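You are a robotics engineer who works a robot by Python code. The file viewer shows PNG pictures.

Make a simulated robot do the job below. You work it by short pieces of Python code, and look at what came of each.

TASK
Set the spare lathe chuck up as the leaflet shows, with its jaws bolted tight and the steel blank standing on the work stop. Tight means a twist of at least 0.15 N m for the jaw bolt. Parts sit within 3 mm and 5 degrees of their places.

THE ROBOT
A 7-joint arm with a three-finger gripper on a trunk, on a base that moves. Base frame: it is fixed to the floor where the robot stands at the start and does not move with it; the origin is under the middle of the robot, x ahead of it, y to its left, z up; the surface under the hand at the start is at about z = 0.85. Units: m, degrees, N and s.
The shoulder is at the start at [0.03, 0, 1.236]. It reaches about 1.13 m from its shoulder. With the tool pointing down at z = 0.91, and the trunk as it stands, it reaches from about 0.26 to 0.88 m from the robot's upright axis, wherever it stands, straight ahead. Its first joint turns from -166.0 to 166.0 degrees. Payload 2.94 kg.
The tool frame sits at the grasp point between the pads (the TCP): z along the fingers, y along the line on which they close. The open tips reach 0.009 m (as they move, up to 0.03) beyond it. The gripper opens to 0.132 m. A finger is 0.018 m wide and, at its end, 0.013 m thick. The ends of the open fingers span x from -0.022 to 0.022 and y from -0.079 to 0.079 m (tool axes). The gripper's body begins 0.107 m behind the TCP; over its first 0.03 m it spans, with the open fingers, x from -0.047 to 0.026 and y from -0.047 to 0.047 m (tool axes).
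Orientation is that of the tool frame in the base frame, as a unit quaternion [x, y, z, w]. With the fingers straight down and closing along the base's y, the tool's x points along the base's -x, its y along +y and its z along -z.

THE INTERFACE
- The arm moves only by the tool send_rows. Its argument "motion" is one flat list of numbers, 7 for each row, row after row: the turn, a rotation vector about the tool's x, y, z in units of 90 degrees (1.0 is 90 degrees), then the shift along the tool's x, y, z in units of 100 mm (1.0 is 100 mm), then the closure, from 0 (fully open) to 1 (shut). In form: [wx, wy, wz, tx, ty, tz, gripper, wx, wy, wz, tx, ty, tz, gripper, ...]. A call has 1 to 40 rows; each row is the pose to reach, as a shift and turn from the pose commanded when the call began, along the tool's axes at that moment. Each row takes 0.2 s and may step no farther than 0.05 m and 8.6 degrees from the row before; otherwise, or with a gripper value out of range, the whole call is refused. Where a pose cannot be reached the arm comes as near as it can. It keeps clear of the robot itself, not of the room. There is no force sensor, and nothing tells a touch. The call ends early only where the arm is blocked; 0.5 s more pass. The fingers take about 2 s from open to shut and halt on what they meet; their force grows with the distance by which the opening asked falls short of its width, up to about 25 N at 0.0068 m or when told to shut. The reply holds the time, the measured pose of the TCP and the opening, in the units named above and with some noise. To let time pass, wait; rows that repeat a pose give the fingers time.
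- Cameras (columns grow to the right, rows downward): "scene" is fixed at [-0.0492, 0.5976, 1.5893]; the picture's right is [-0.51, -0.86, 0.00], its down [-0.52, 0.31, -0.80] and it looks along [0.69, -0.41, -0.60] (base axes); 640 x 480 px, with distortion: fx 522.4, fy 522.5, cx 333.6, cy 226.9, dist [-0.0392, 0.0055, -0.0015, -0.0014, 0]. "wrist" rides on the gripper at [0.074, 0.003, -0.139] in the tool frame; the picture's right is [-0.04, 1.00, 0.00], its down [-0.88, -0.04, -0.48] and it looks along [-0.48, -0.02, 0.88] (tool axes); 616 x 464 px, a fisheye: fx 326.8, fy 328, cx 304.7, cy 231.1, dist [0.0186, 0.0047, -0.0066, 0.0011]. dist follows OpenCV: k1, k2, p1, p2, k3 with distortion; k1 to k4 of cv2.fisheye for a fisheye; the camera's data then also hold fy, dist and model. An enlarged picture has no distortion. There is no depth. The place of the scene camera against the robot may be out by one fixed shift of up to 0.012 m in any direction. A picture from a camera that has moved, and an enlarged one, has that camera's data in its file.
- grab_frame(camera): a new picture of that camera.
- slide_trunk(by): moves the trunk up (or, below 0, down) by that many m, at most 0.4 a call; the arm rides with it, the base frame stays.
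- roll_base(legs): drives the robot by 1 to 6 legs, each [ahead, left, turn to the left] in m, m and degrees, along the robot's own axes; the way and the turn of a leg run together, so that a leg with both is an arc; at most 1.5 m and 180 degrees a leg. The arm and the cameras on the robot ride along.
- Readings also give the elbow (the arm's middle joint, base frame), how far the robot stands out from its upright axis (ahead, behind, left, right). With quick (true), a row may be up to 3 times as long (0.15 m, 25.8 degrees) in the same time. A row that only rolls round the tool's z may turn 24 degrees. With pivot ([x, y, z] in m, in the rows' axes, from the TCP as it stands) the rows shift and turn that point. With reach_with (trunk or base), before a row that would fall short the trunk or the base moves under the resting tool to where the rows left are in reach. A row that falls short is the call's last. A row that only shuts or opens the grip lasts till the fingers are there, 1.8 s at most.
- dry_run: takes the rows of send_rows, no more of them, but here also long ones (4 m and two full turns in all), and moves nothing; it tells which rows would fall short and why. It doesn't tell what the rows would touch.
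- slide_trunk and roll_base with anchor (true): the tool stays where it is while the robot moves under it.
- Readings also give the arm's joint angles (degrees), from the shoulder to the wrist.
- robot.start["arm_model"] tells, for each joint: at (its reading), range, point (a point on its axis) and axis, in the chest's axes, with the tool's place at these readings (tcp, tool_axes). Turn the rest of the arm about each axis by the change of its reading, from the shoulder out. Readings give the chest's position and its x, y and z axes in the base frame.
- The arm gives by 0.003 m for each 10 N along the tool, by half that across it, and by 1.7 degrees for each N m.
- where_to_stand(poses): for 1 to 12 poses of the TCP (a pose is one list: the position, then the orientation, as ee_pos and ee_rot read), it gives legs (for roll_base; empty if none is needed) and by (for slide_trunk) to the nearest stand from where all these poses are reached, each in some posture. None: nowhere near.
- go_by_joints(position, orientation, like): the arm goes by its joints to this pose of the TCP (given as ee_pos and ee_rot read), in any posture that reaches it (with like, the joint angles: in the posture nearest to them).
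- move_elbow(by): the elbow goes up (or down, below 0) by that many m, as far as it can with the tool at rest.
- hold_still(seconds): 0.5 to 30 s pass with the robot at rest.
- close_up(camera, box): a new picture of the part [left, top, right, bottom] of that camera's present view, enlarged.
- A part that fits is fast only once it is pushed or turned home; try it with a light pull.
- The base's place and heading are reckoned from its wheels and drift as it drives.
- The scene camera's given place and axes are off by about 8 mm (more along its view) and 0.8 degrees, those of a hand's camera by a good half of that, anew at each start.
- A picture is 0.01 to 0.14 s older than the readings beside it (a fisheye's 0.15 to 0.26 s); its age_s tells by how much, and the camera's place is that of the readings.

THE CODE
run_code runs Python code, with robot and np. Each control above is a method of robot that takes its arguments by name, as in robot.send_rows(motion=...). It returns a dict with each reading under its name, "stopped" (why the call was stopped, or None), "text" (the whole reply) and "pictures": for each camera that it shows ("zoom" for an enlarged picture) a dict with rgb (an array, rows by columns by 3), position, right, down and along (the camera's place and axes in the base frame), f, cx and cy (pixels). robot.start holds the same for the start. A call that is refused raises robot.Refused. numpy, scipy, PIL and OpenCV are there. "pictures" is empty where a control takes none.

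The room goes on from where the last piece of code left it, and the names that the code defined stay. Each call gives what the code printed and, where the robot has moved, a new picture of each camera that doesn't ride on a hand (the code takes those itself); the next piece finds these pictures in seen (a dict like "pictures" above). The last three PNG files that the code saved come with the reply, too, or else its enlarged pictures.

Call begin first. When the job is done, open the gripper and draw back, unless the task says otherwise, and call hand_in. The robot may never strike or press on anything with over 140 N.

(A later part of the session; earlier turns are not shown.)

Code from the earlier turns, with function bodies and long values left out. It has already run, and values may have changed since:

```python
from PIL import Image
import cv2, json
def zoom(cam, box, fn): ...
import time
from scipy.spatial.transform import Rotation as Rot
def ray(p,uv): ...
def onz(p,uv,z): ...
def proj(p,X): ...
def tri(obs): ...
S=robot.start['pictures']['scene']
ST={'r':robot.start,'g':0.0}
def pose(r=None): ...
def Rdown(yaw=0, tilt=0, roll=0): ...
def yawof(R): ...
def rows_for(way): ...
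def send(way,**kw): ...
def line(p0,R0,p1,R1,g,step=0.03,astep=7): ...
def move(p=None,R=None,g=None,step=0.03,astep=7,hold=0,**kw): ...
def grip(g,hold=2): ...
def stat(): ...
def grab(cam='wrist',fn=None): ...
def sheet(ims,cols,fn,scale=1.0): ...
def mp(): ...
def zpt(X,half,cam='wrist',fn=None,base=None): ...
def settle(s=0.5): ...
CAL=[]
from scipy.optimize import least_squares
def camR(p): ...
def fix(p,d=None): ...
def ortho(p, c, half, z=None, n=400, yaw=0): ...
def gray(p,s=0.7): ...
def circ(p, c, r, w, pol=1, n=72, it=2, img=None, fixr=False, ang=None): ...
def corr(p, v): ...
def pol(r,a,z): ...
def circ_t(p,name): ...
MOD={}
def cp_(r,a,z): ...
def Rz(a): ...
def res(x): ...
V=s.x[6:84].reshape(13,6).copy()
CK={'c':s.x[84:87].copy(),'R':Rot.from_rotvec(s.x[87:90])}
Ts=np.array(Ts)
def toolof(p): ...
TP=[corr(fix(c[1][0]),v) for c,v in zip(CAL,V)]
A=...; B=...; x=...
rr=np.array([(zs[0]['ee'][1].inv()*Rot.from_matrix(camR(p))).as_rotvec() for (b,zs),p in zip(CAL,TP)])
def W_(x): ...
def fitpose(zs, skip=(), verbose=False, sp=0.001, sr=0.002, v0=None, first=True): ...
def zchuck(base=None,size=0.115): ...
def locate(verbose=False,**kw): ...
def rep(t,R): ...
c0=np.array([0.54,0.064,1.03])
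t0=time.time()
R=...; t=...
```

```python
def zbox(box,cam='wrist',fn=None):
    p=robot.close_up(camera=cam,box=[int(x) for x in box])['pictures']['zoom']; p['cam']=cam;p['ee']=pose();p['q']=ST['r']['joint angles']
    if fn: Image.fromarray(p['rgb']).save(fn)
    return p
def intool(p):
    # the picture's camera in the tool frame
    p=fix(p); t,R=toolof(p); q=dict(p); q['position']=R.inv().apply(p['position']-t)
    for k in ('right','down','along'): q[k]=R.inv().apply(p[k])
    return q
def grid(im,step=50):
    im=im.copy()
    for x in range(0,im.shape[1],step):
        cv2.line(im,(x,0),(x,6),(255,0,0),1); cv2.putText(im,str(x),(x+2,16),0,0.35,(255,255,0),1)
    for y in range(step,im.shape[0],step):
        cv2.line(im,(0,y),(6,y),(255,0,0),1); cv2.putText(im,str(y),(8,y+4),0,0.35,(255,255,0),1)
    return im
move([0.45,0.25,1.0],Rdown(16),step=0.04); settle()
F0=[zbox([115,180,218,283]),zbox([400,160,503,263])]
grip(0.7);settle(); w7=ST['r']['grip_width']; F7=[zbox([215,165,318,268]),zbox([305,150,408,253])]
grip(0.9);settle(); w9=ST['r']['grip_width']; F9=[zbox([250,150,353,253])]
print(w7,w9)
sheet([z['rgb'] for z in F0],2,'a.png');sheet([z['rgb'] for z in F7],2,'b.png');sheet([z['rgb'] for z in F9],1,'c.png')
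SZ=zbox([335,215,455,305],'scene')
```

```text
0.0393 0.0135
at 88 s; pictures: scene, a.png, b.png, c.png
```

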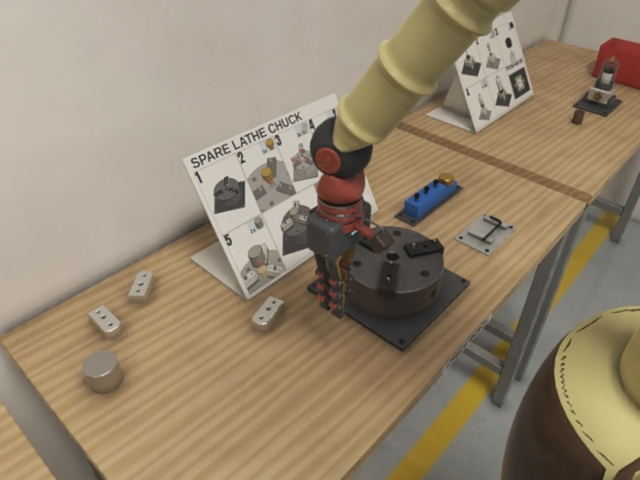

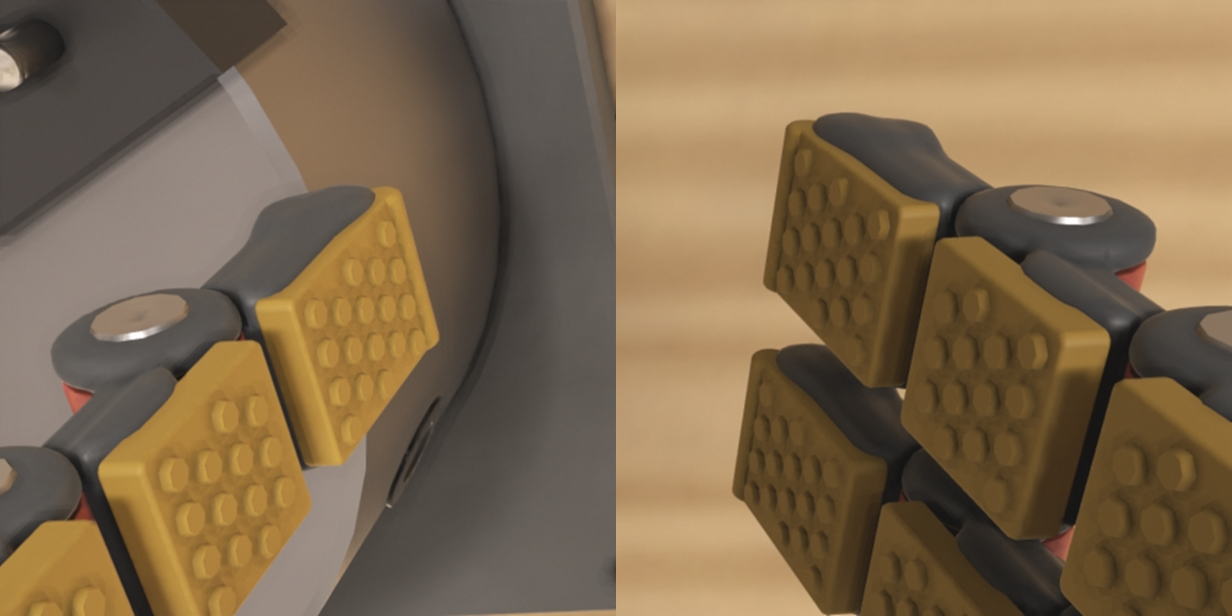

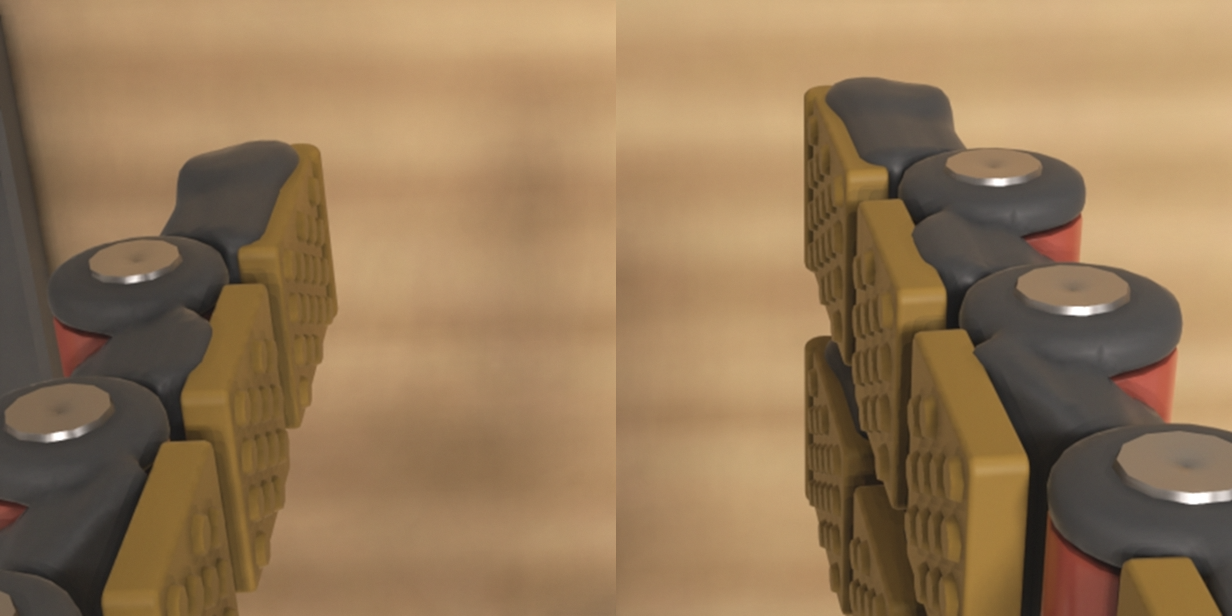

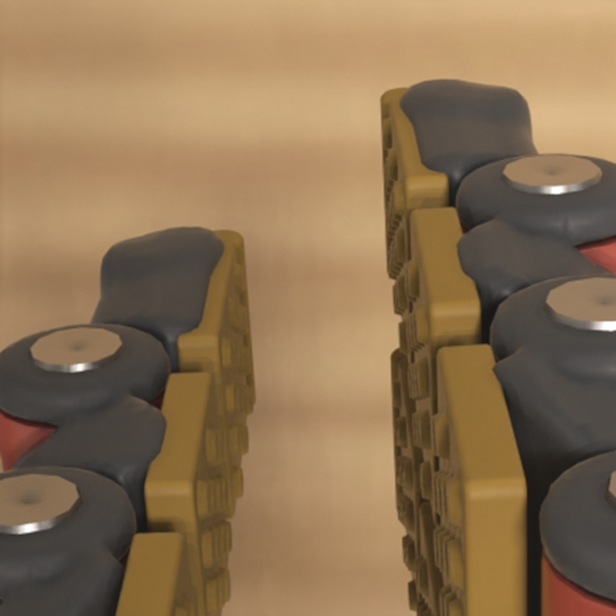

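```python
def onplane(p,uv,ax,val):
    d=ray(p,uv); o=np.array(p['position']); t=(val-o[ax])/d[:,ax]; return (o+d*t[:,None]).squeeze()
print('open by y', onplane(intool(F0[0]),[(399,187),(441,343)],1,-0.0659)*1000, onplane(intool(F0[1]),[(170,121),(147,285),(135,351),(115,493)],1,0.0659)*1000)
for lab,zt,zf,ut,uf in [('open',F0[0],F0[1],[(399,187),(441,343)],[(170,121),(147,285),(135,351),(115,493)]),('39',F7[0],F7[1],[(319,144),(339,314)],[(188,87),(188,267),(190,339),(190,498)]),('13',F9[0],F9[0],[(243,230),(256,407)],[(381,90),(387,274),(391,350),(394,509)])]:
    print(lab)
    for u,x in zip(ut,(0.009,-0.009)): print('  thumb',onplane(intool(zt),u,0,x)*1000)
    for u,x in zip(uf,(0.022,0.004,-0.004,-0.022)): print('  fing',onplane(intool(zf),u,0,x)*1000)
print(intool(F0[0])['position'])
```

```text
open by y [[  9.8737 -65.9      2.1418]
 [ -8.4716 -65.9      2.1806]] [[ 21.4264  65.9      5.8926]
 [  3.2614  65.9      5.5147]
 [ -4.9624  65.9      6.0884]
 [-23.2139  65.9      5.7697]]
open
  thumb [  9.     -66.8467   4.1911]
  thumb [ -9.     -66.3443   3.1427]
  fing [22.     65.2067  4.2074]
  fing [ 4.     65.2382  3.91  ]
  fing [-4.     65.1281  4.2098]
  fing [-22.      65.1102   3.8515]
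39
  thumb [  9.     -20.7424  25.1131]
  thumb [ -9.     -20.5809  24.5188]
  fing [22.     19.1084 25.1861]
  fing [ 4.     19.0114 24.6124]
  fing [-4.     19.238  25.0724]
  fing [-22.      19.1359  24.3533]
13
  thumb [ 9.     -7.5367 23.7225]
  thumb [-9.     -7.4942 22.1485]
  fing [22.      6.0875 23.4722]
  fing [ 4.      5.9796 23.1945]
  fing [-4.      6.0826 23.1708]
  fing [-22.       5.7682  23.4227]
[ 0.0735  0.003  -0.147 ]
at 88 s; pictures: none, as the robot has not moved
```

```python
move([0.45,0.25,1.06],g=0.3); 
move([0.62,-0.15,1.08],Rdown(16),step=0.04)
SZ=zbox([335,215,455,305],'scene')
RK=[]
RC=np.array([0.73,-0.235,0.89])
for pos,yaw in [([0.70,-0.22,1.02],16),([0.745,-0.245,1.0],60),([0.745,-0.25,1.0],-30)]:
    move(pos,Rdown(yaw),g=0.1);settle();stat()
    b=grab(); RK.append((b,zpt(RC,110,base=b)))
sheet([b['rgb'] for b,z in RK],3,'a.png');sheet([z['rgb'] for b,z in RK],3,'b.png');Image.fromarray(SZ['rgb']).save('c.png')
```

```text
pos [ 0.699  -0.2189  1.0198] yaw 16.33 err mm [-1.   1.1 -0.2] rot err [ 0.02 -0.11 -0.33] w 0.119 q [18.3, 36.0, 21.1, 69.7, 0.1, 52.8, -34.5] t 94.7
pos [ 0.7451 -0.2448  1.0011] yaw 59.90 err mm [0.1 0.2 1.1] rot err [ 0.06 -0.1   0.1 ] w 0.119 q [19.0, 45.3, 17.7, 59.8, 0.2, 56.8, -78.9] t 97.1
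pos [ 0.7451 -0.2498  1.0002] yaw -29.91 err mm [0.1 0.2 0.2] rot err [ 0.11 -0.03 -0.09] w 0.119 q [19.3, 45.6, 17.6, 59.2, -0.1, 57.3, 10.8] t 101.3
at 101 s; pictures: scene, a.png, b.png, c.png
```

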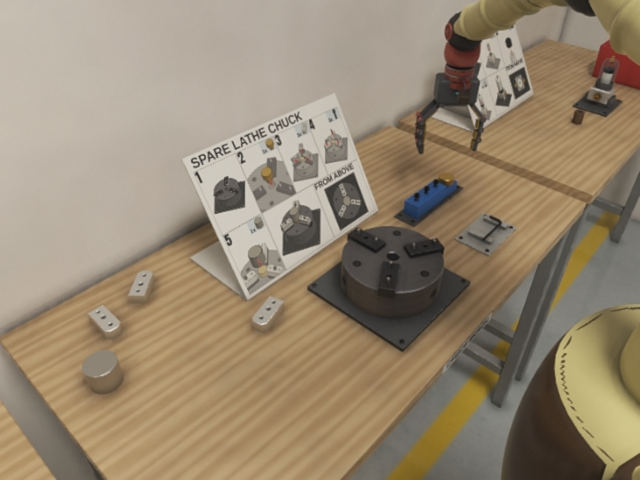

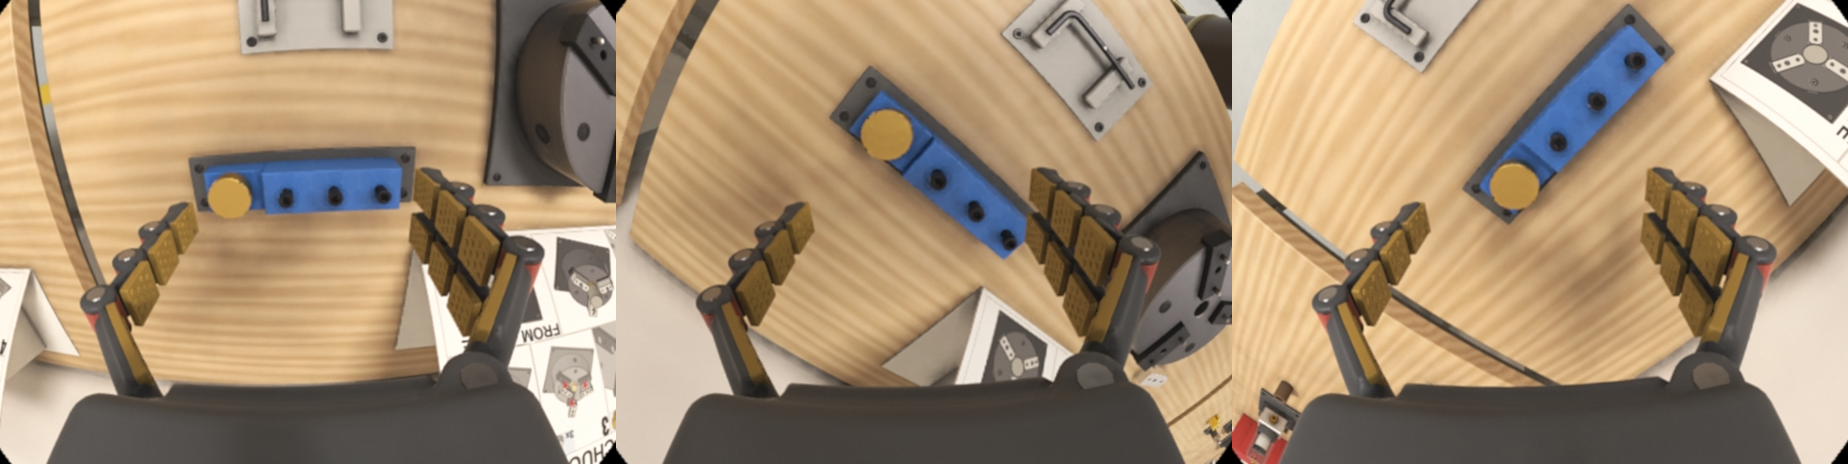

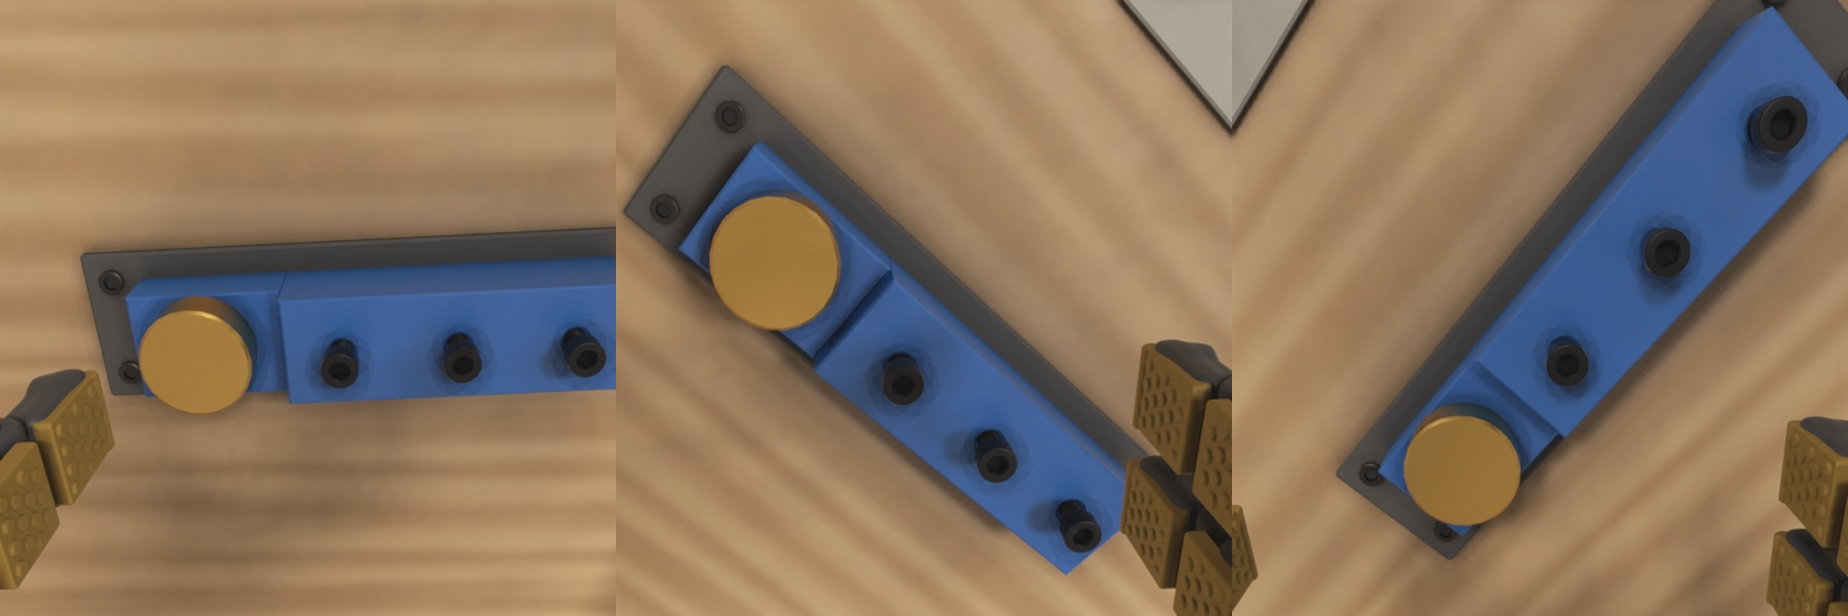

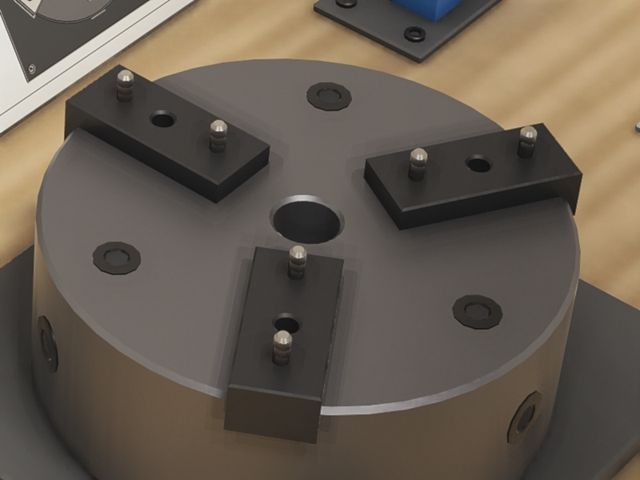

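```python
Z=[fix(z) for b,z in RK]
def t3(pts,Zs=None,W=616):
    Zs=Zs or Z
    return tri([(Zs[i],np.array(u)-[W*i,0]) for i,u in enumerate(pts) if u])
RP={}
for n,pts in dict(stop=[(195,362),(774,262),(1462,470)],b3=[(340,370),(903,384),(1567,366)],b2=[(463,365),(997,464),(1667,252)],b1=[(587,359),(1082,535),(1783,125)],
  sc1=[(111,283),(730,116),(1371,473)],sc2=[(129,373),(664,209),(1446,532)],pl=[(82,254),(725,65),(1337,474)],blk=[(282,302),(897,281),(1480,376)],blk2=[(290,404),(817,369),(1562,440)],low=[(127,297),(757,145),(1379,470)]).items():
    X,e=t3(pts);RP[n]=X;print(n,X,e)
for z in Z: print(circ(z,RP['stop'],0.018,0.002,pol=0,it=3))
# scene camera
clicks={'s0':(477,312),'s1':(329,97),'s2':(117,258),'h0':(163,119),'h1':(287,323),'h2':(478,163),'bore':(308,219),'pi0':(219,125),'po0':(125,74),'pi1':(298,249),'po1':(283,334),'pi2':(419,153),'po2':(529,129)}
f=lambda v:np.r_[np.concatenate([proj(corr(SZ,v),W_(MOD[n][0]))-u for n,u in clicks.items()]),v[:3]/0.015,v[3:]/0.02]
s=least_squares(f,np.zeros(6),x_scale=1e-3);print(s.x[:3],np.degrees(s.x[3:]),s.fun.round(1))
VS,ob=fitpose([SZ],verbose=True,sp=0.015,sr=0.02,v0=s.x,first=False)
S2=corr(S,VS); print(proj(S2,[RP['stop'],RP['b1'],RP['b3']]))
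zr=corr(zbox([385,160,475,235],'scene',fn='a.png'),VS); print(proj(zr,[RP['stop'],RP['b1'],RP['b2'],RP['b3'],RP['sc1']]))
```

```text
stop [ 0.7532 -0.2777  0.8967] [array([-2.6, -1.7]), array([1.1, 1.4]), array([1.9, 0.3])]
b3 [ 0.7385 -0.2269  0.9114] [array([-3.6, -0.9]), array([0.8, 0.9]), array([ 2.7, -1.4])]
b2 [ 0.7267 -0.1862  0.9117] [array([-3. , -1.5]), array([1.4, 0.3]), array([3.5, 0.1])]
b1 [ 0.7153 -0.1453  0.911 ] [array([-3.2, -1.3]), array([0.7, 0.6]), array([ 3.4, -1.4])]
sc1 [ 0.745  -0.3191  0.8588] [array([-2.4, -1.4]), array([1.3, 1.1]), array([1.7, 0.5])]
sc2 [ 0.7819 -0.3088  0.8595] [array([-1.9, -0.6]), array([0.3, 1.1]), array([ 0.8, -0.7])]
pl [ 0.738  -0.3322  0.8547] [array([-2.9, -0.1]), array([0.6, 0.9]), array([ 1.3, -1.4])]
blk [ 0.7257 -0.2522  0.8981] [array([-7.7,  3.6]), array([-3. ,  3.7]), array([ -0.2, -11.7])]
blk2 [ 0.7618 -0.242   0.8978] [array([-4.5, -1.2]), array([0.3, 2.2]), array([ 2.4, -2.3])]
low [ 0.7401 -0.3071  0.8822] [array([-3.1, -1.5]), array([0.3, 2.5]), array([ 1.1, -0.8])]
(array([ 0.7541, -0.2768,  0.8967]), np.float64(0.0200913320771249), np.float64(0.12307757792978968), np.float64(0.7916666666666666))
(array([ 0.7539, -0.2777,  0.8967]), np.float64(0.019947999681896072), np.float64(0.13004252678978823), np.float64(0.7916666666666666))
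(array([ 0.7533, -0.2787,  0.8967]), np.float64(0.020298904903796135), np.float64(0.05863245379137538), np.float64(0.9861111111111112))
[-0.0038 -0.0086  0.0138] [-0.7095  0.5814 -1.5163] [-0.  -0.2 -0.3  0.4 -0.2  0.6 -0.   0.6 -0.2  0.1  0.8  0.6 -1.1  0.5 -0.  -1.3  0.9 -0.1  0.4  0.1  0.  -0.   0.1 -1.4 -0.3  0.2 -0.3 -0.6  0.9
 -0.6  0.5 -1.3]
['s0', 'h0', 'pi1', 'h2', 'bore'] rms 0.16 [-0.1853 -9.5738 14.6847] [-0.69    0.7903 -1.5449]
[[446.332  177.6397]
 [416.5664 194.8215]
 [435.9924 180.8285]]
[[423.9382 113.3265]
 [232.9455 223.2366]
 [297.0432 176.7677]
 [357.5337 133.7785]
 [499.2986 173.4005]]
at 101 s; pictures: a.png
```

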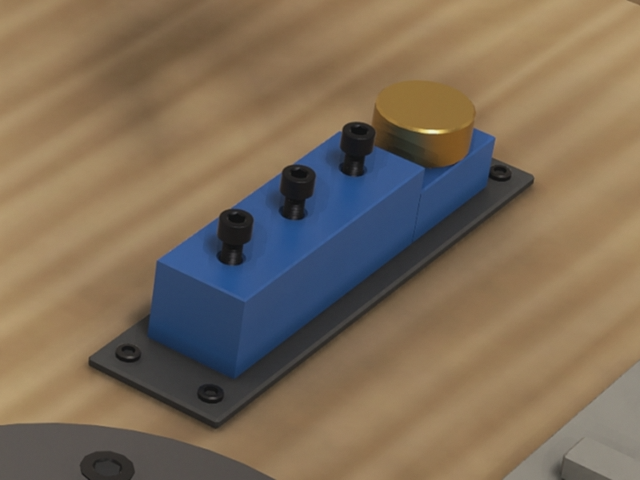

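```python
def t4(pts,su,zsc):
    return tri([(Z[i],np.array(u)-[616*i,0]) for i,u in enumerate(pts) if u]+[(zsc,np.array(su))])
for n,pts,su in [('stop',[(195,362),(774,262),(1462,470)],(424,106.5)),('b3',[(340,370),(903,384),(1567,366)],(358,129.5)),('b2',[(463,365),(997,464),(1667,252)],(298,172.5)),('b1',[(587,359),(1082,535),(1783,125)],(235,217)),
  ('sc1',[(111,283),(730,116),(1371,473)],(500,171)),('pl',[(82,254),(725,65),(1337,474)],(534,177)),('blk',[(282,302),(897,281),(1480,363)],(424,168)),('low',[(127,297),(757,145),(1379,470)],(495,137))]:
    X,e=t4(pts,su,zr);RP[n]=X;print(n,X,e)
def draw(p,curves,fn=None,scale=1,col=(0,255,0),im=None):
    im=cv2.resize(p['rgb'],None,fx=scale,fy=scale,interpolation=cv2.INTER_CUBIC) if im is None else im
    for c in curves:
        u=(proj(p,c).reshape(-1,2)+0.5)*scale-0.5
        if len(u)==1: cv2.drawMarker(im,tuple(np.round(u[0]).astype(int).tolist()),col,cv2.MARKER_CROSS,8,1)
        else: cv2.polylines(im,[np.round(u*16).astype(np.int32)],False,col,1,cv2.LINE_AA,4)
    if fn: Image.fromarray(im).save(fn)
    return im
def ring(c,r,R=None,n=48):
    a=np.linspace(0,2*np.pi,n+1); X=np.stack([r*np.cos(a),r*np.sin(a),0*a],1)
    return np.array(c)+(X if R is None else R.apply(X))
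zs_=corr(zpt(RP['stop']+[-0.02,0.04,0],53,cam='scene',base=corr(grab('scene'),VS)),VS)
st=RP['stop']
draw(zs_,[ring(st,0.019),ring(st-[0,0,0.016],0.02)]+[ring(RP[b]-[0,0,dz],0.0065) for b in('b1','b2','b3') for dz in (0,0.008)],'a.png',2)
```

```text
stop [ 0.7526 -0.2773  0.8997] [array([-3.2,  0. ]), array([2.6, 3.2]), array([1.2, 1.4]), array([1.5, 1.5])]
b3 [ 0.7382 -0.2271  0.9131] [array([-4. ,  0.2]), array([1.7, 1.9]), array([ 2.1, -0.7]), array([0.9, 0.9])]
b2 [ 0.7265 -0.1866  0.9132] [array([-3.5, -0.6]), array([2.2, 1.2]), array([2.9, 0.7]), array([0.7, 0.8])]
b1 [ 0.7151 -0.1462  0.9131] [array([-3.9, -0. ]), array([1.8, 1.7]), array([ 2.6, -0.6]), array([0.8, 1. ])]
sc1 [ 0.7446 -0.3189  0.8601] [array([-2.7, -1. ]), array([1.9, 1.4]), array([1.2, 0.7]), array([-0.1,  0.2])]
pl [ 0.7375 -0.3317  0.8568] [array([-3.4,  0.5]), array([1.7, 1.3]), array([ 0.4, -1. ]), array([-0.3,  0.4])]
blk [ 0.7249 -0.2516  0.8953] [array([-4.6, -0.8]), array([-0.2,  1.9]), array([ 0.4, -3.9]), array([-1.5, -0.6])]
low [ 0.7399 -0.3069  0.8831] [array([-3.2, -1.1]), array([0.8, 2.9]), array([ 0.8, -0.5]), array([0.4, 0.2])]
at 101 s; pictures: a.png
```

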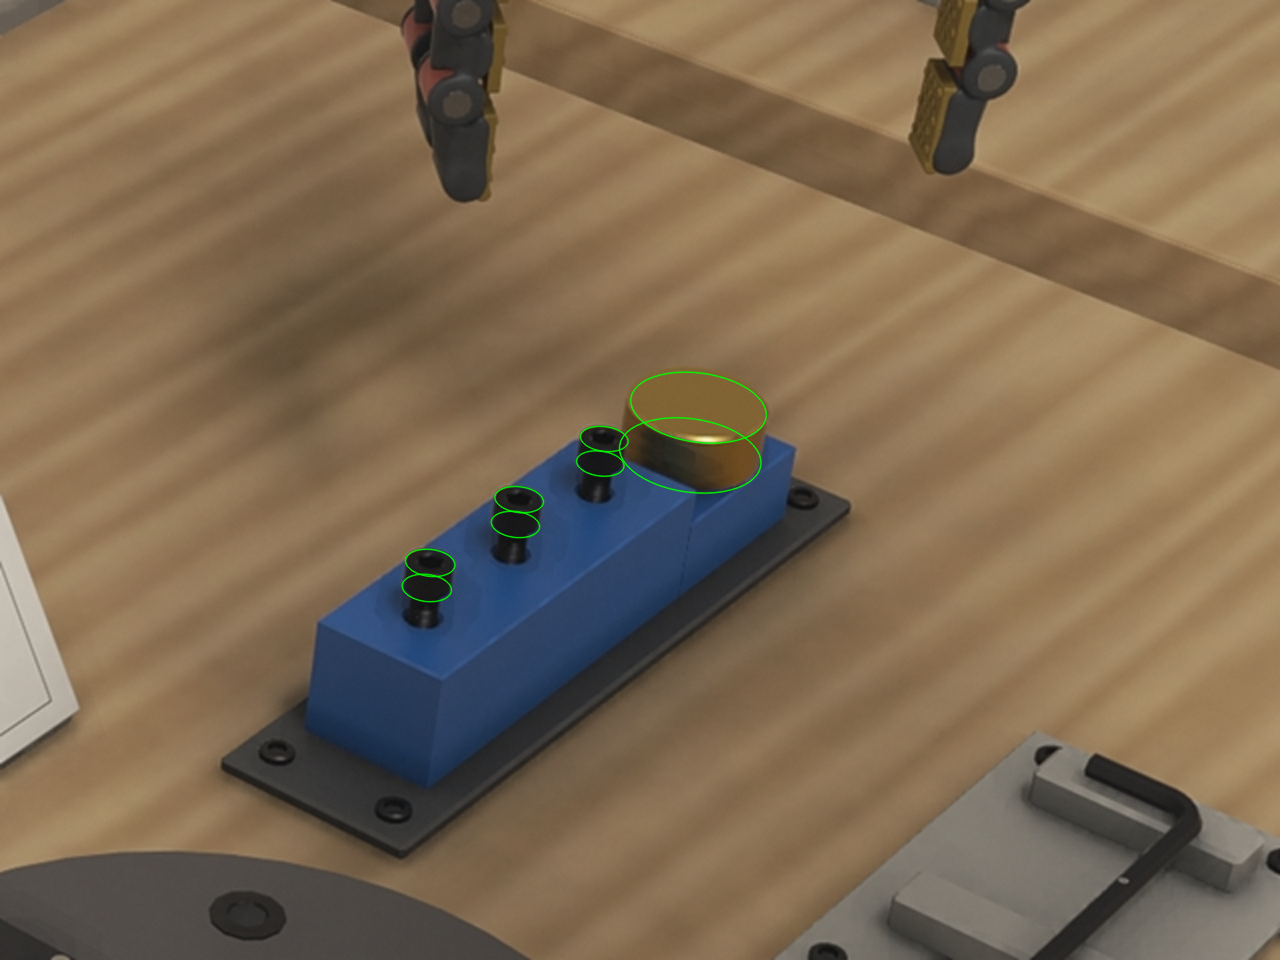

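```python
def gw(w): return float(np.clip(1-w/0.132,0,1))
YC=np.array([0,-0.0008,0])
def circ3(p,c,r,w=0.002,pol=0,**kw):
    c=np.array(c,float)
    for i in range(2):
        cc,rr,e,fr=circ(p,c,r,w,pol=pol,it=3,**kw); c=p['position']+(cc-p['position'])*r/rr; w=0.001
    return c,e,fr
R=Rdown(-74)
move([st[0],st[1],0.99],R,g=gw(0.062))
move(np.array([st[0],st[1],0.945])-R.apply(YC));settle();stat()
b=grab(fn='a.png'); z=fix(zpt(st,70,base=fix(b)))
t,Rt=toolof(z)
c,r,e,fr=circ(z,st-[0,0,0.0005],0.02,0.003,pol=0,it=3); print(c,r,e,fr,'in tool',Rt.inv().apply(c-t)*1000)
draw(z,[ring(c,r)],'b.png')
```

```text
pos [ 0.7521 -0.2755  0.9463] yaw -73.99 err mm [-1.23  1.6   1.3 ] rot err [ 0.23  0.11 -0.01] w 0.0614 q [21.0, 52.1, 17.4, 54.6, 0.0, 55.7, 53.0] t 104.4
[ 0.7522 -0.2755  0.8992] 0.020058614337309894 0.053742485749157964 0.9861111111111112 in tool [-0.3014  0.5386 47.3719]
at 104 s; pictures: scene, a.png, b.png
```

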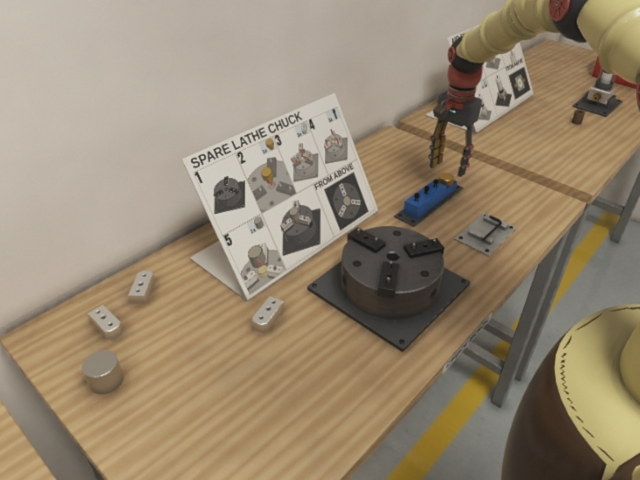

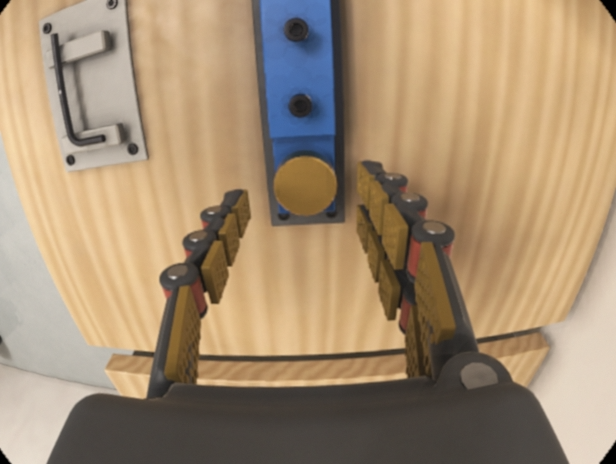

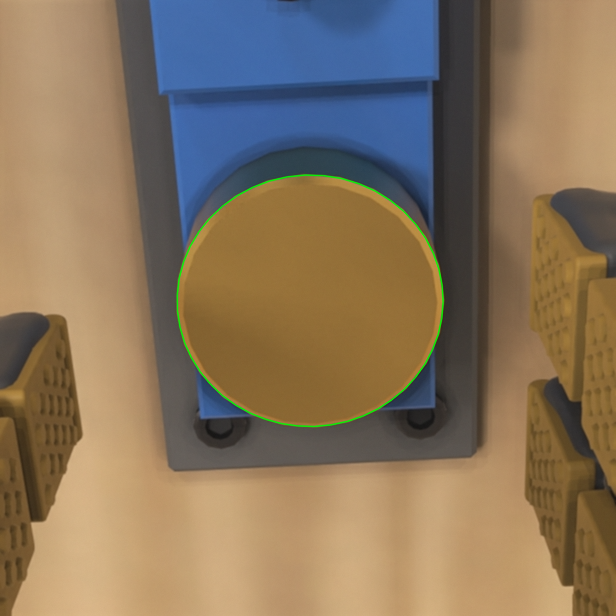

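```python
def tmove(d,**kw): return move(ST['cp']+ST['cR'].apply(np.array(d)/1000),**kw)
def wmove(d,**kw): return move(ST['cp']+np.array(d)/1000,**kw)
def stop_in_tool(guess,fn=None):
    b=grab(); t,Rt=toolof(fix(b)); X=t+Rt.apply(np.array(guess)/1000)
    z=zpt(X,70,base=fix(b)); p=intool(z)
    c,e,fr=circ3(p,np.array(guess)/1000,0.02,0.003)
    if fn: draw(p,[ring(c,0.02)],fn)
    return c*1000,e,fr,z
tmove([-0.3,1.3,31],step=0.01);settle();stat()
print(stop_in_tool([0,-0.8,16])[:3])
grip(gw(0.045),hold=0); grip(1.0);settle();stat()
print(stop_in_tool([0,-0.8,16],'a.png')[:3])
zpt(st,53,cam='scene',base=corr(grab('scene'),VS),fn='b.png');
```

```text
pos [ 0.7538 -0.2755  0.916 ] yaw -73.99 err mm [-0.87  1.53  2.  ] rot err [ 0.23  0.11 -0.01] w 0.0614 q [20.9, 54.8, 17.8, 53.2, 0.0, 54.1, 53.1] t 106.1
(array([ 0.2684, -2.3644, 15.9924]), np.float64(0.06136055610179625), np.float64(0.9583333333333334))
pos [ 0.7544 -0.2758  0.9156] yaw -73.99 err mm [-0.27  1.23  1.6 ] rot err [ 0.16  0.02 -0.01] w 0.039 q [20.9, 54.7, 17.8, 53.3, -0.2, 53.9, 53.3] t 108.9
(array([ 0.6004, -0.4285, 15.842 ]), np.float64(0.06495862545989439), np.float64(0.9027777777777778))
at 109 s; pictures: scene, a.png, b.png
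```

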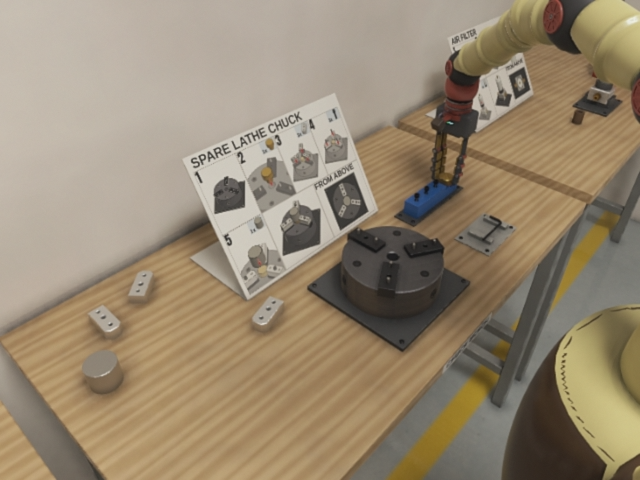

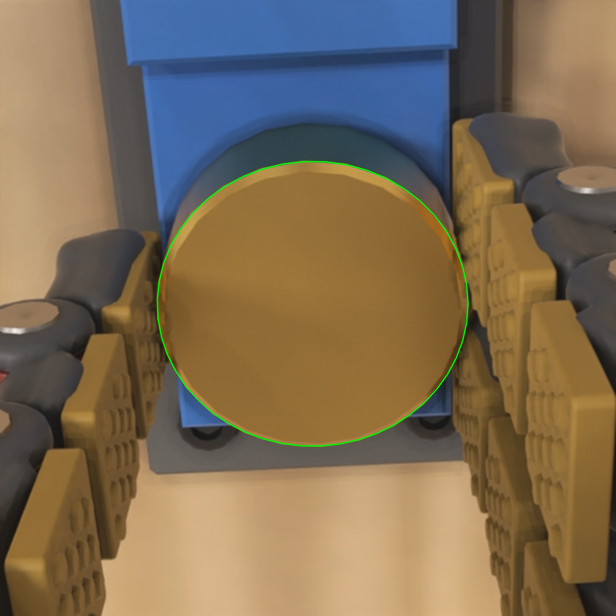

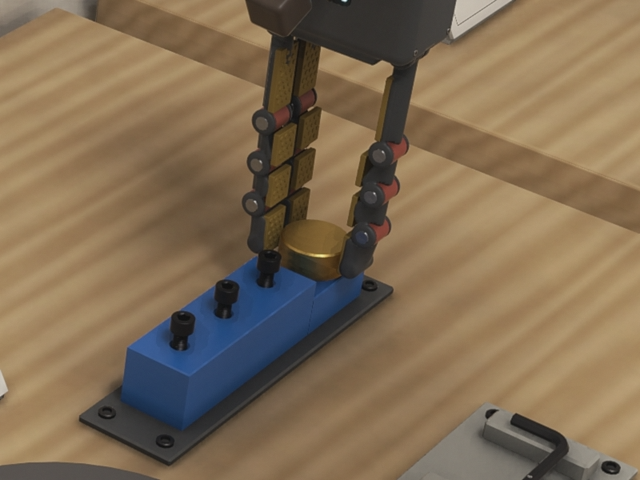

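```python
tmove([0,-0.7,-10],step=0.004);settle();stat();print(stop_in_tool([0.5,-0.5,16])[:3])
tmove([0,0,-45],step=0.006);settle();stat();print(stop_in_tool([0.5,-0.5,16],'a.png')[:3])
zpt(mp()-[0,0,0.03],53,cam='scene',base=corr(grab('scene'),VS),fn='b.png');
```

```text
pos [ 0.753  -0.2759  0.9251] yaw -74.06 err mm [-0.99  1.33  1.1 ] rot err [0.14 0.18 0.06] w 0.039 q [21.0, 53.9, 17.7, 53.7, 0.0, 54.4, 53.0] t 110.5
(array([ 0.5668, -0.4582, 15.97  ]), np.float64(0.08143257286339711), np.float64(0.7638888888888888))
pos [ 0.7514 -0.2746  0.9699] yaw -73.99 err mm [-2.59  2.63  0.9 ] rot err [-0.09  0.07 -0.01] w 0.039 q [21.0, 50.2, 17.1, 55.3, 0.3, 57.0, 52.9] t 112.9
(array([ 0.47  , -0.4379, 16.255 ]), np.float64(0.07970194324394697), np.float64(0.75))
at 113 s; pictures: scene, a.png, b.png
```

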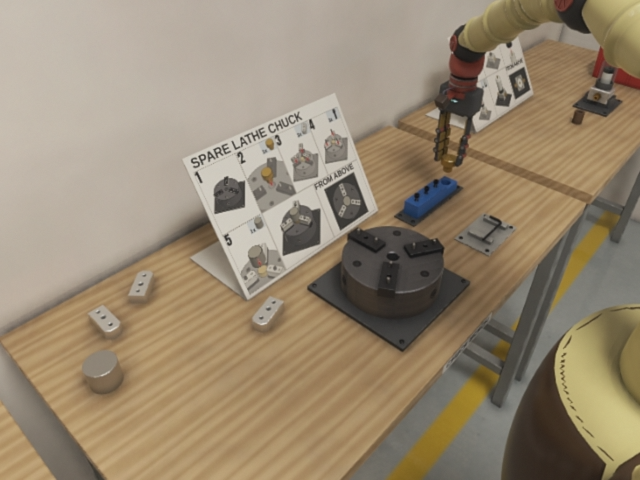

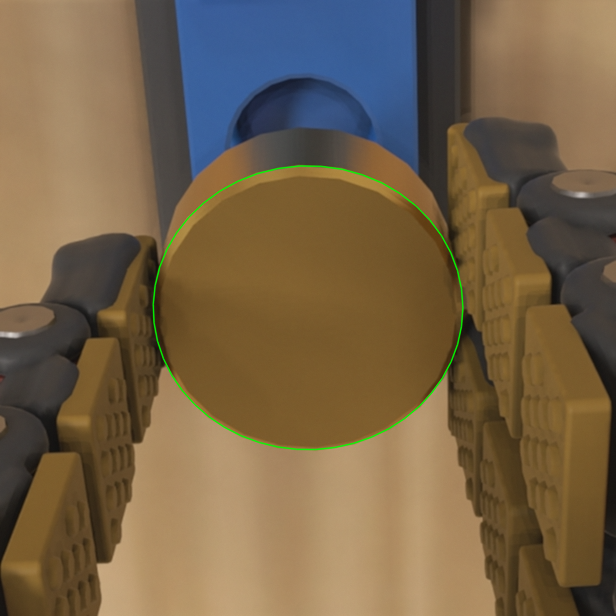

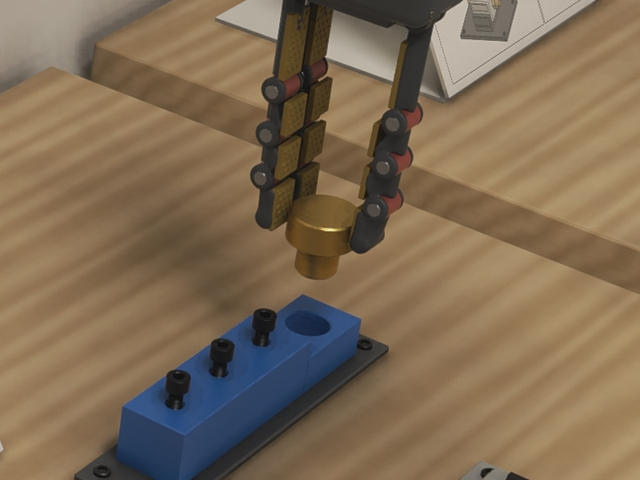

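```python
wmove([0,0,70])
move([0.60,-0.10,1.05],Rdown(-20))
R=Rdown(16); move(CK['c']+[0,0,0.11]-R.apply([0.0005,-0.0005,0]),R)
wmove([0,0,-50],step=0.01);settle();stat()
SB=corr(grab('scene'),VS)
def szoom(X,half=53,fn=None):
    z=corr(zpt(X,half,cam='scene',base=SB,fn=fn),VS); return z
def stopcheck(fn=True):
    t,R,p,v=locate(True); rep(t,R)
    c,e,fr,z=stop_in_tool([0.5,-0.5,16.2]); top=t+R.apply(c/1000); ax=R.apply([0,0,1])
    print('in tool',c,e,fr,'rim rel bore',(top-CK['c'])*1000,'bottom',(top+ax*0.035-CK['c'])*1000)
    if fn:
        zs=szoom(CK['c']+[0,0,0.02],40)
        draw(zs,[ring(top,0.02),ring(top+ax*0.015,0.02),ring(top+ax*0.034,0.012),ring(CK['c'],0.01387)],'a.png',2)
        draw(corr(fix(z),v),[ring(top,0.02),ring(top+ax*0.014,0.02),ring(CK['c'],0.01387)],'b.png')
    return top+ax*0.035-CK['c']
d=stopcheck()
```

```text
pos [0.5418 0.065  1.0001] yaw 16.10 err mm [1.16 0.57 0.97] rot err [ 0.13 -0.1  -0.1 ] w 0.039 q [-7.2, 11.9, 34.3, 98.6, -0.2, 34.8, -8.6] t 121.2
['s0', 'pi0', 'po0', 'h1', 'pi1', 'po1', 'pi2'] rms 2.03 [-0.5386 -0.1144  0.2498] [-0.0069 -0.0035  0.0257]
true [0.5409 0.0647 1.0006] true-cmd [0.25 0.25 1.43] rot [-0.12 -0.12  0.06] read-cmd [1.2 0.6 1. ]
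in tool [ 0.0731 -0.4721 17.6992] 0.1329811292276144 0.6666666666666666 rim rel bore [ 0.6922  0.3546 43.7314] bottom [0.7643 0.2812 8.7315]
at 121 s; pictures: scene, a.png, b.png
```

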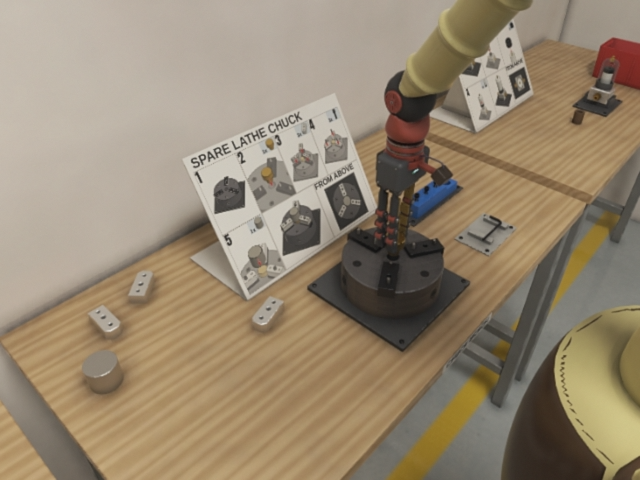

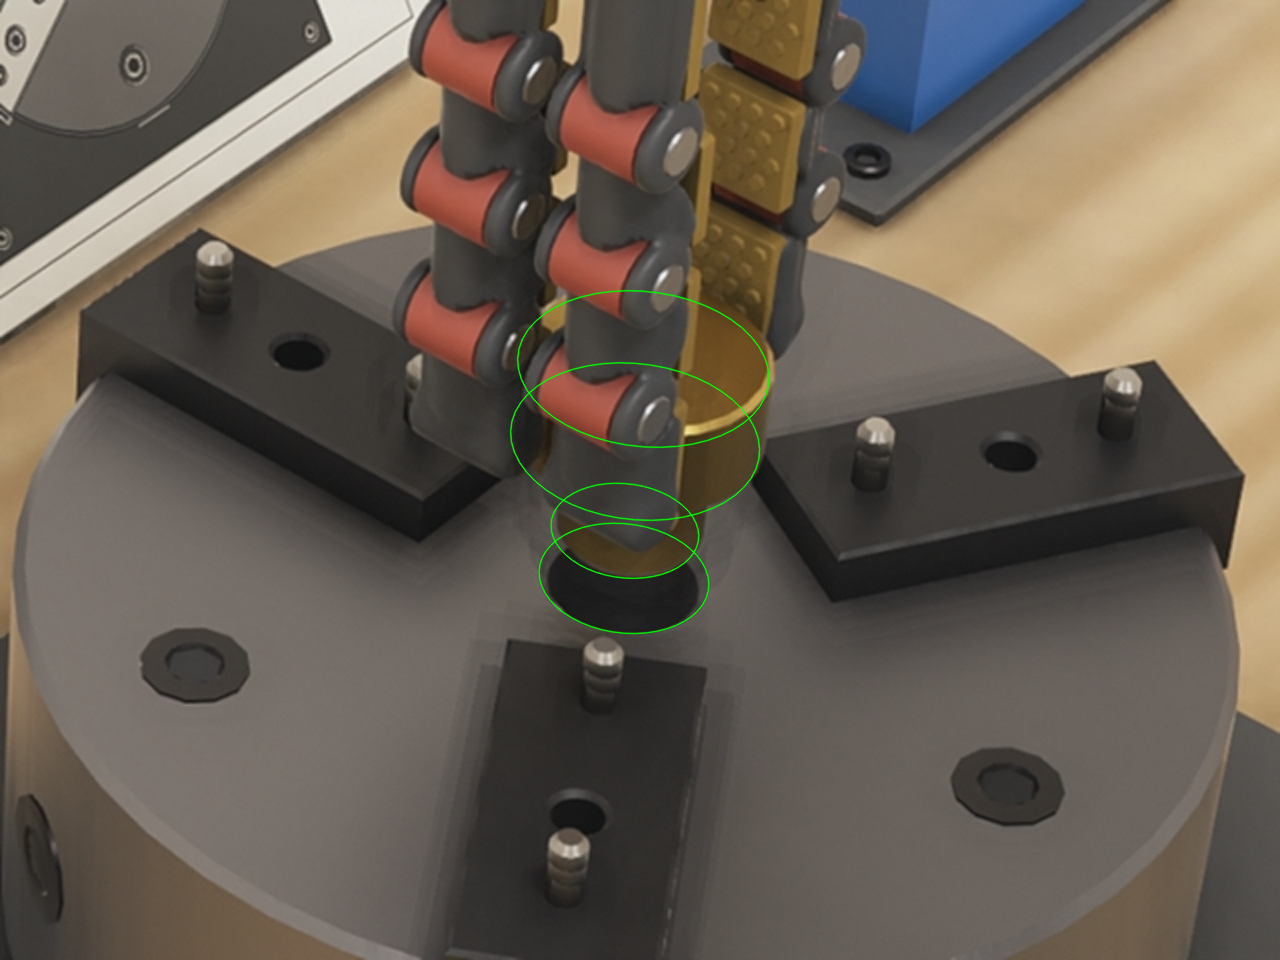

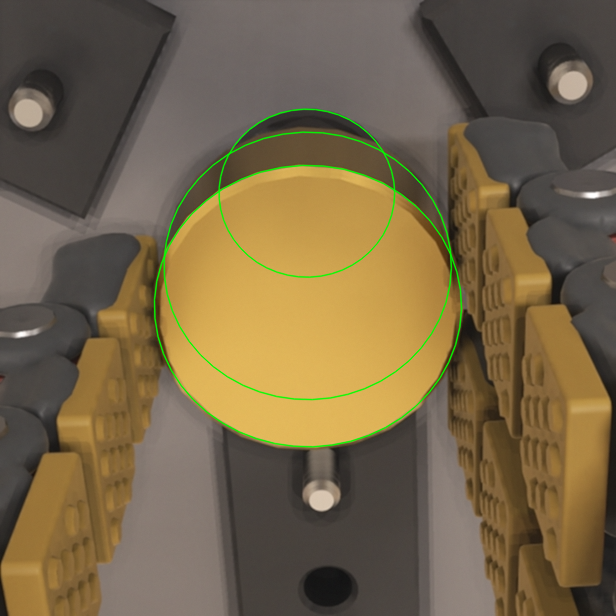

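```python
wmove([0,0.2,-14],step=0.002);settle();t,R,p,v=locate();rep(t,R);print((t-CK['c'])*1000)
print(stop_in_tool([0.5,-0.5,16.2],'b.png')[:3]); szoom(CK['c']+[0,0,0.02],40,'a.png');
```

```text
true [0.5408 0.0646 0.9868] true-cmd [ 0.12 -0.06  1.68] rot [-0.13 -0.1   0.06] read-cmd [0.9 1.2 1.3]
[ 0.4584  0.7623 47.6807]
(array([-0.005 , -0.3287, 17.8621]), np.float64(0.14321126109903126), np.float64(0.7083333333333334))
at 124 s; pictures: scene, b.png, a.png
```

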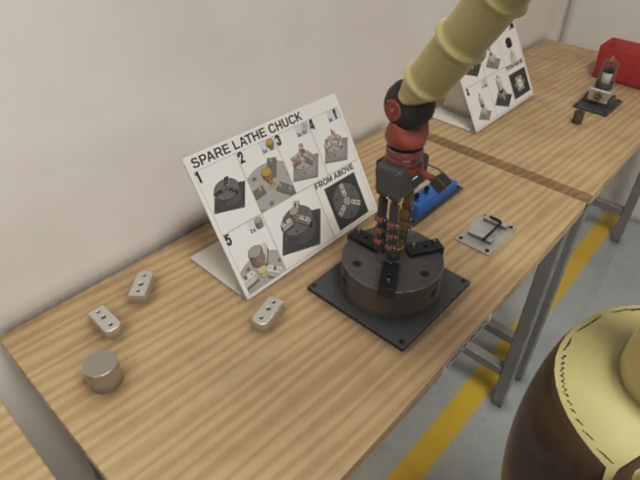

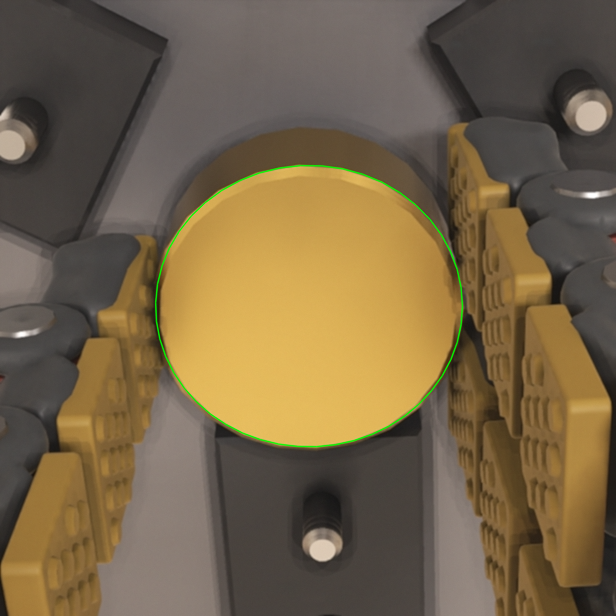

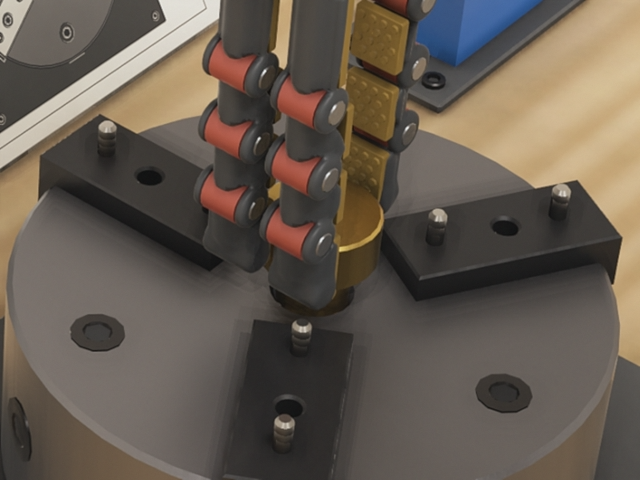

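```python
def turn_about(pt_tool_mm,dyaw,dz=0,astep=5,**kw):
    a=np.array(pt_tool_mm)/1000; p0=ST['cp']+ST['cR'].apply(a); R0=ST['cR']; n=max(1,int(np.ceil(abs(dyaw)/astep)))
    g=kw.pop('g',ST['g'])
    way=[]
    for k in range(1,n+1):
        R=Rz(dyaw*k/n)*R0; way.append((p0+[0,0,dz/1000*k/n]-R.apply(a),R,g))
    return send(way,**kw)
turn_about([0.5,-0.5,0],-30,dz=-3)
wmove([0,0,-7.5],step=0.002);settle();t,R,p,v=locate();rep(t,R);print((t-CK['c'])*1000)
grip(gw(0.047),hold=4);settle();stat()
wmove([0,0,40],step=0.01);settle()
t,R,p,v=locate(skip=('bore',))
c,e,fr=circ3(p,CK['c']+[0,0,0.015],0.02,0.002);print((c-CK['c'])*1000,e,fr)
zs=szoom(CK['c']+[0,0,0.02],40)
draw(zs,[ring(CK['c']+[0,0,0.015],0.02),ring(CK['c']+[0,0,0.0],0.02)],'a.png',2);Image.fromarray(p['rgb']).save('b.png')
```

```text
true [0.5408 0.0638 0.9765] true-cmd [-0.06 -0.54  1.82] rot [ 0.2  -0.27  0.14] read-cmd [-0.6  0.1  1.6]
[ 0.543   0.0245 37.3219]
pos [0.5415 0.0645 0.9757] yaw -13.78 err mm [0.6  0.12 1.07] rot err [-0.13 -0.1  -0.22] w 0.0471 q [-7.0, 13.8, 35.5, 97.9, 0.2, 32.4, 20.7] t 129.5
[ 0.9175 -0.09   13.8615] 0.10446545159953224 0.9166666666666666
at 131 s; pictures: scene, a.png, b.png
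```

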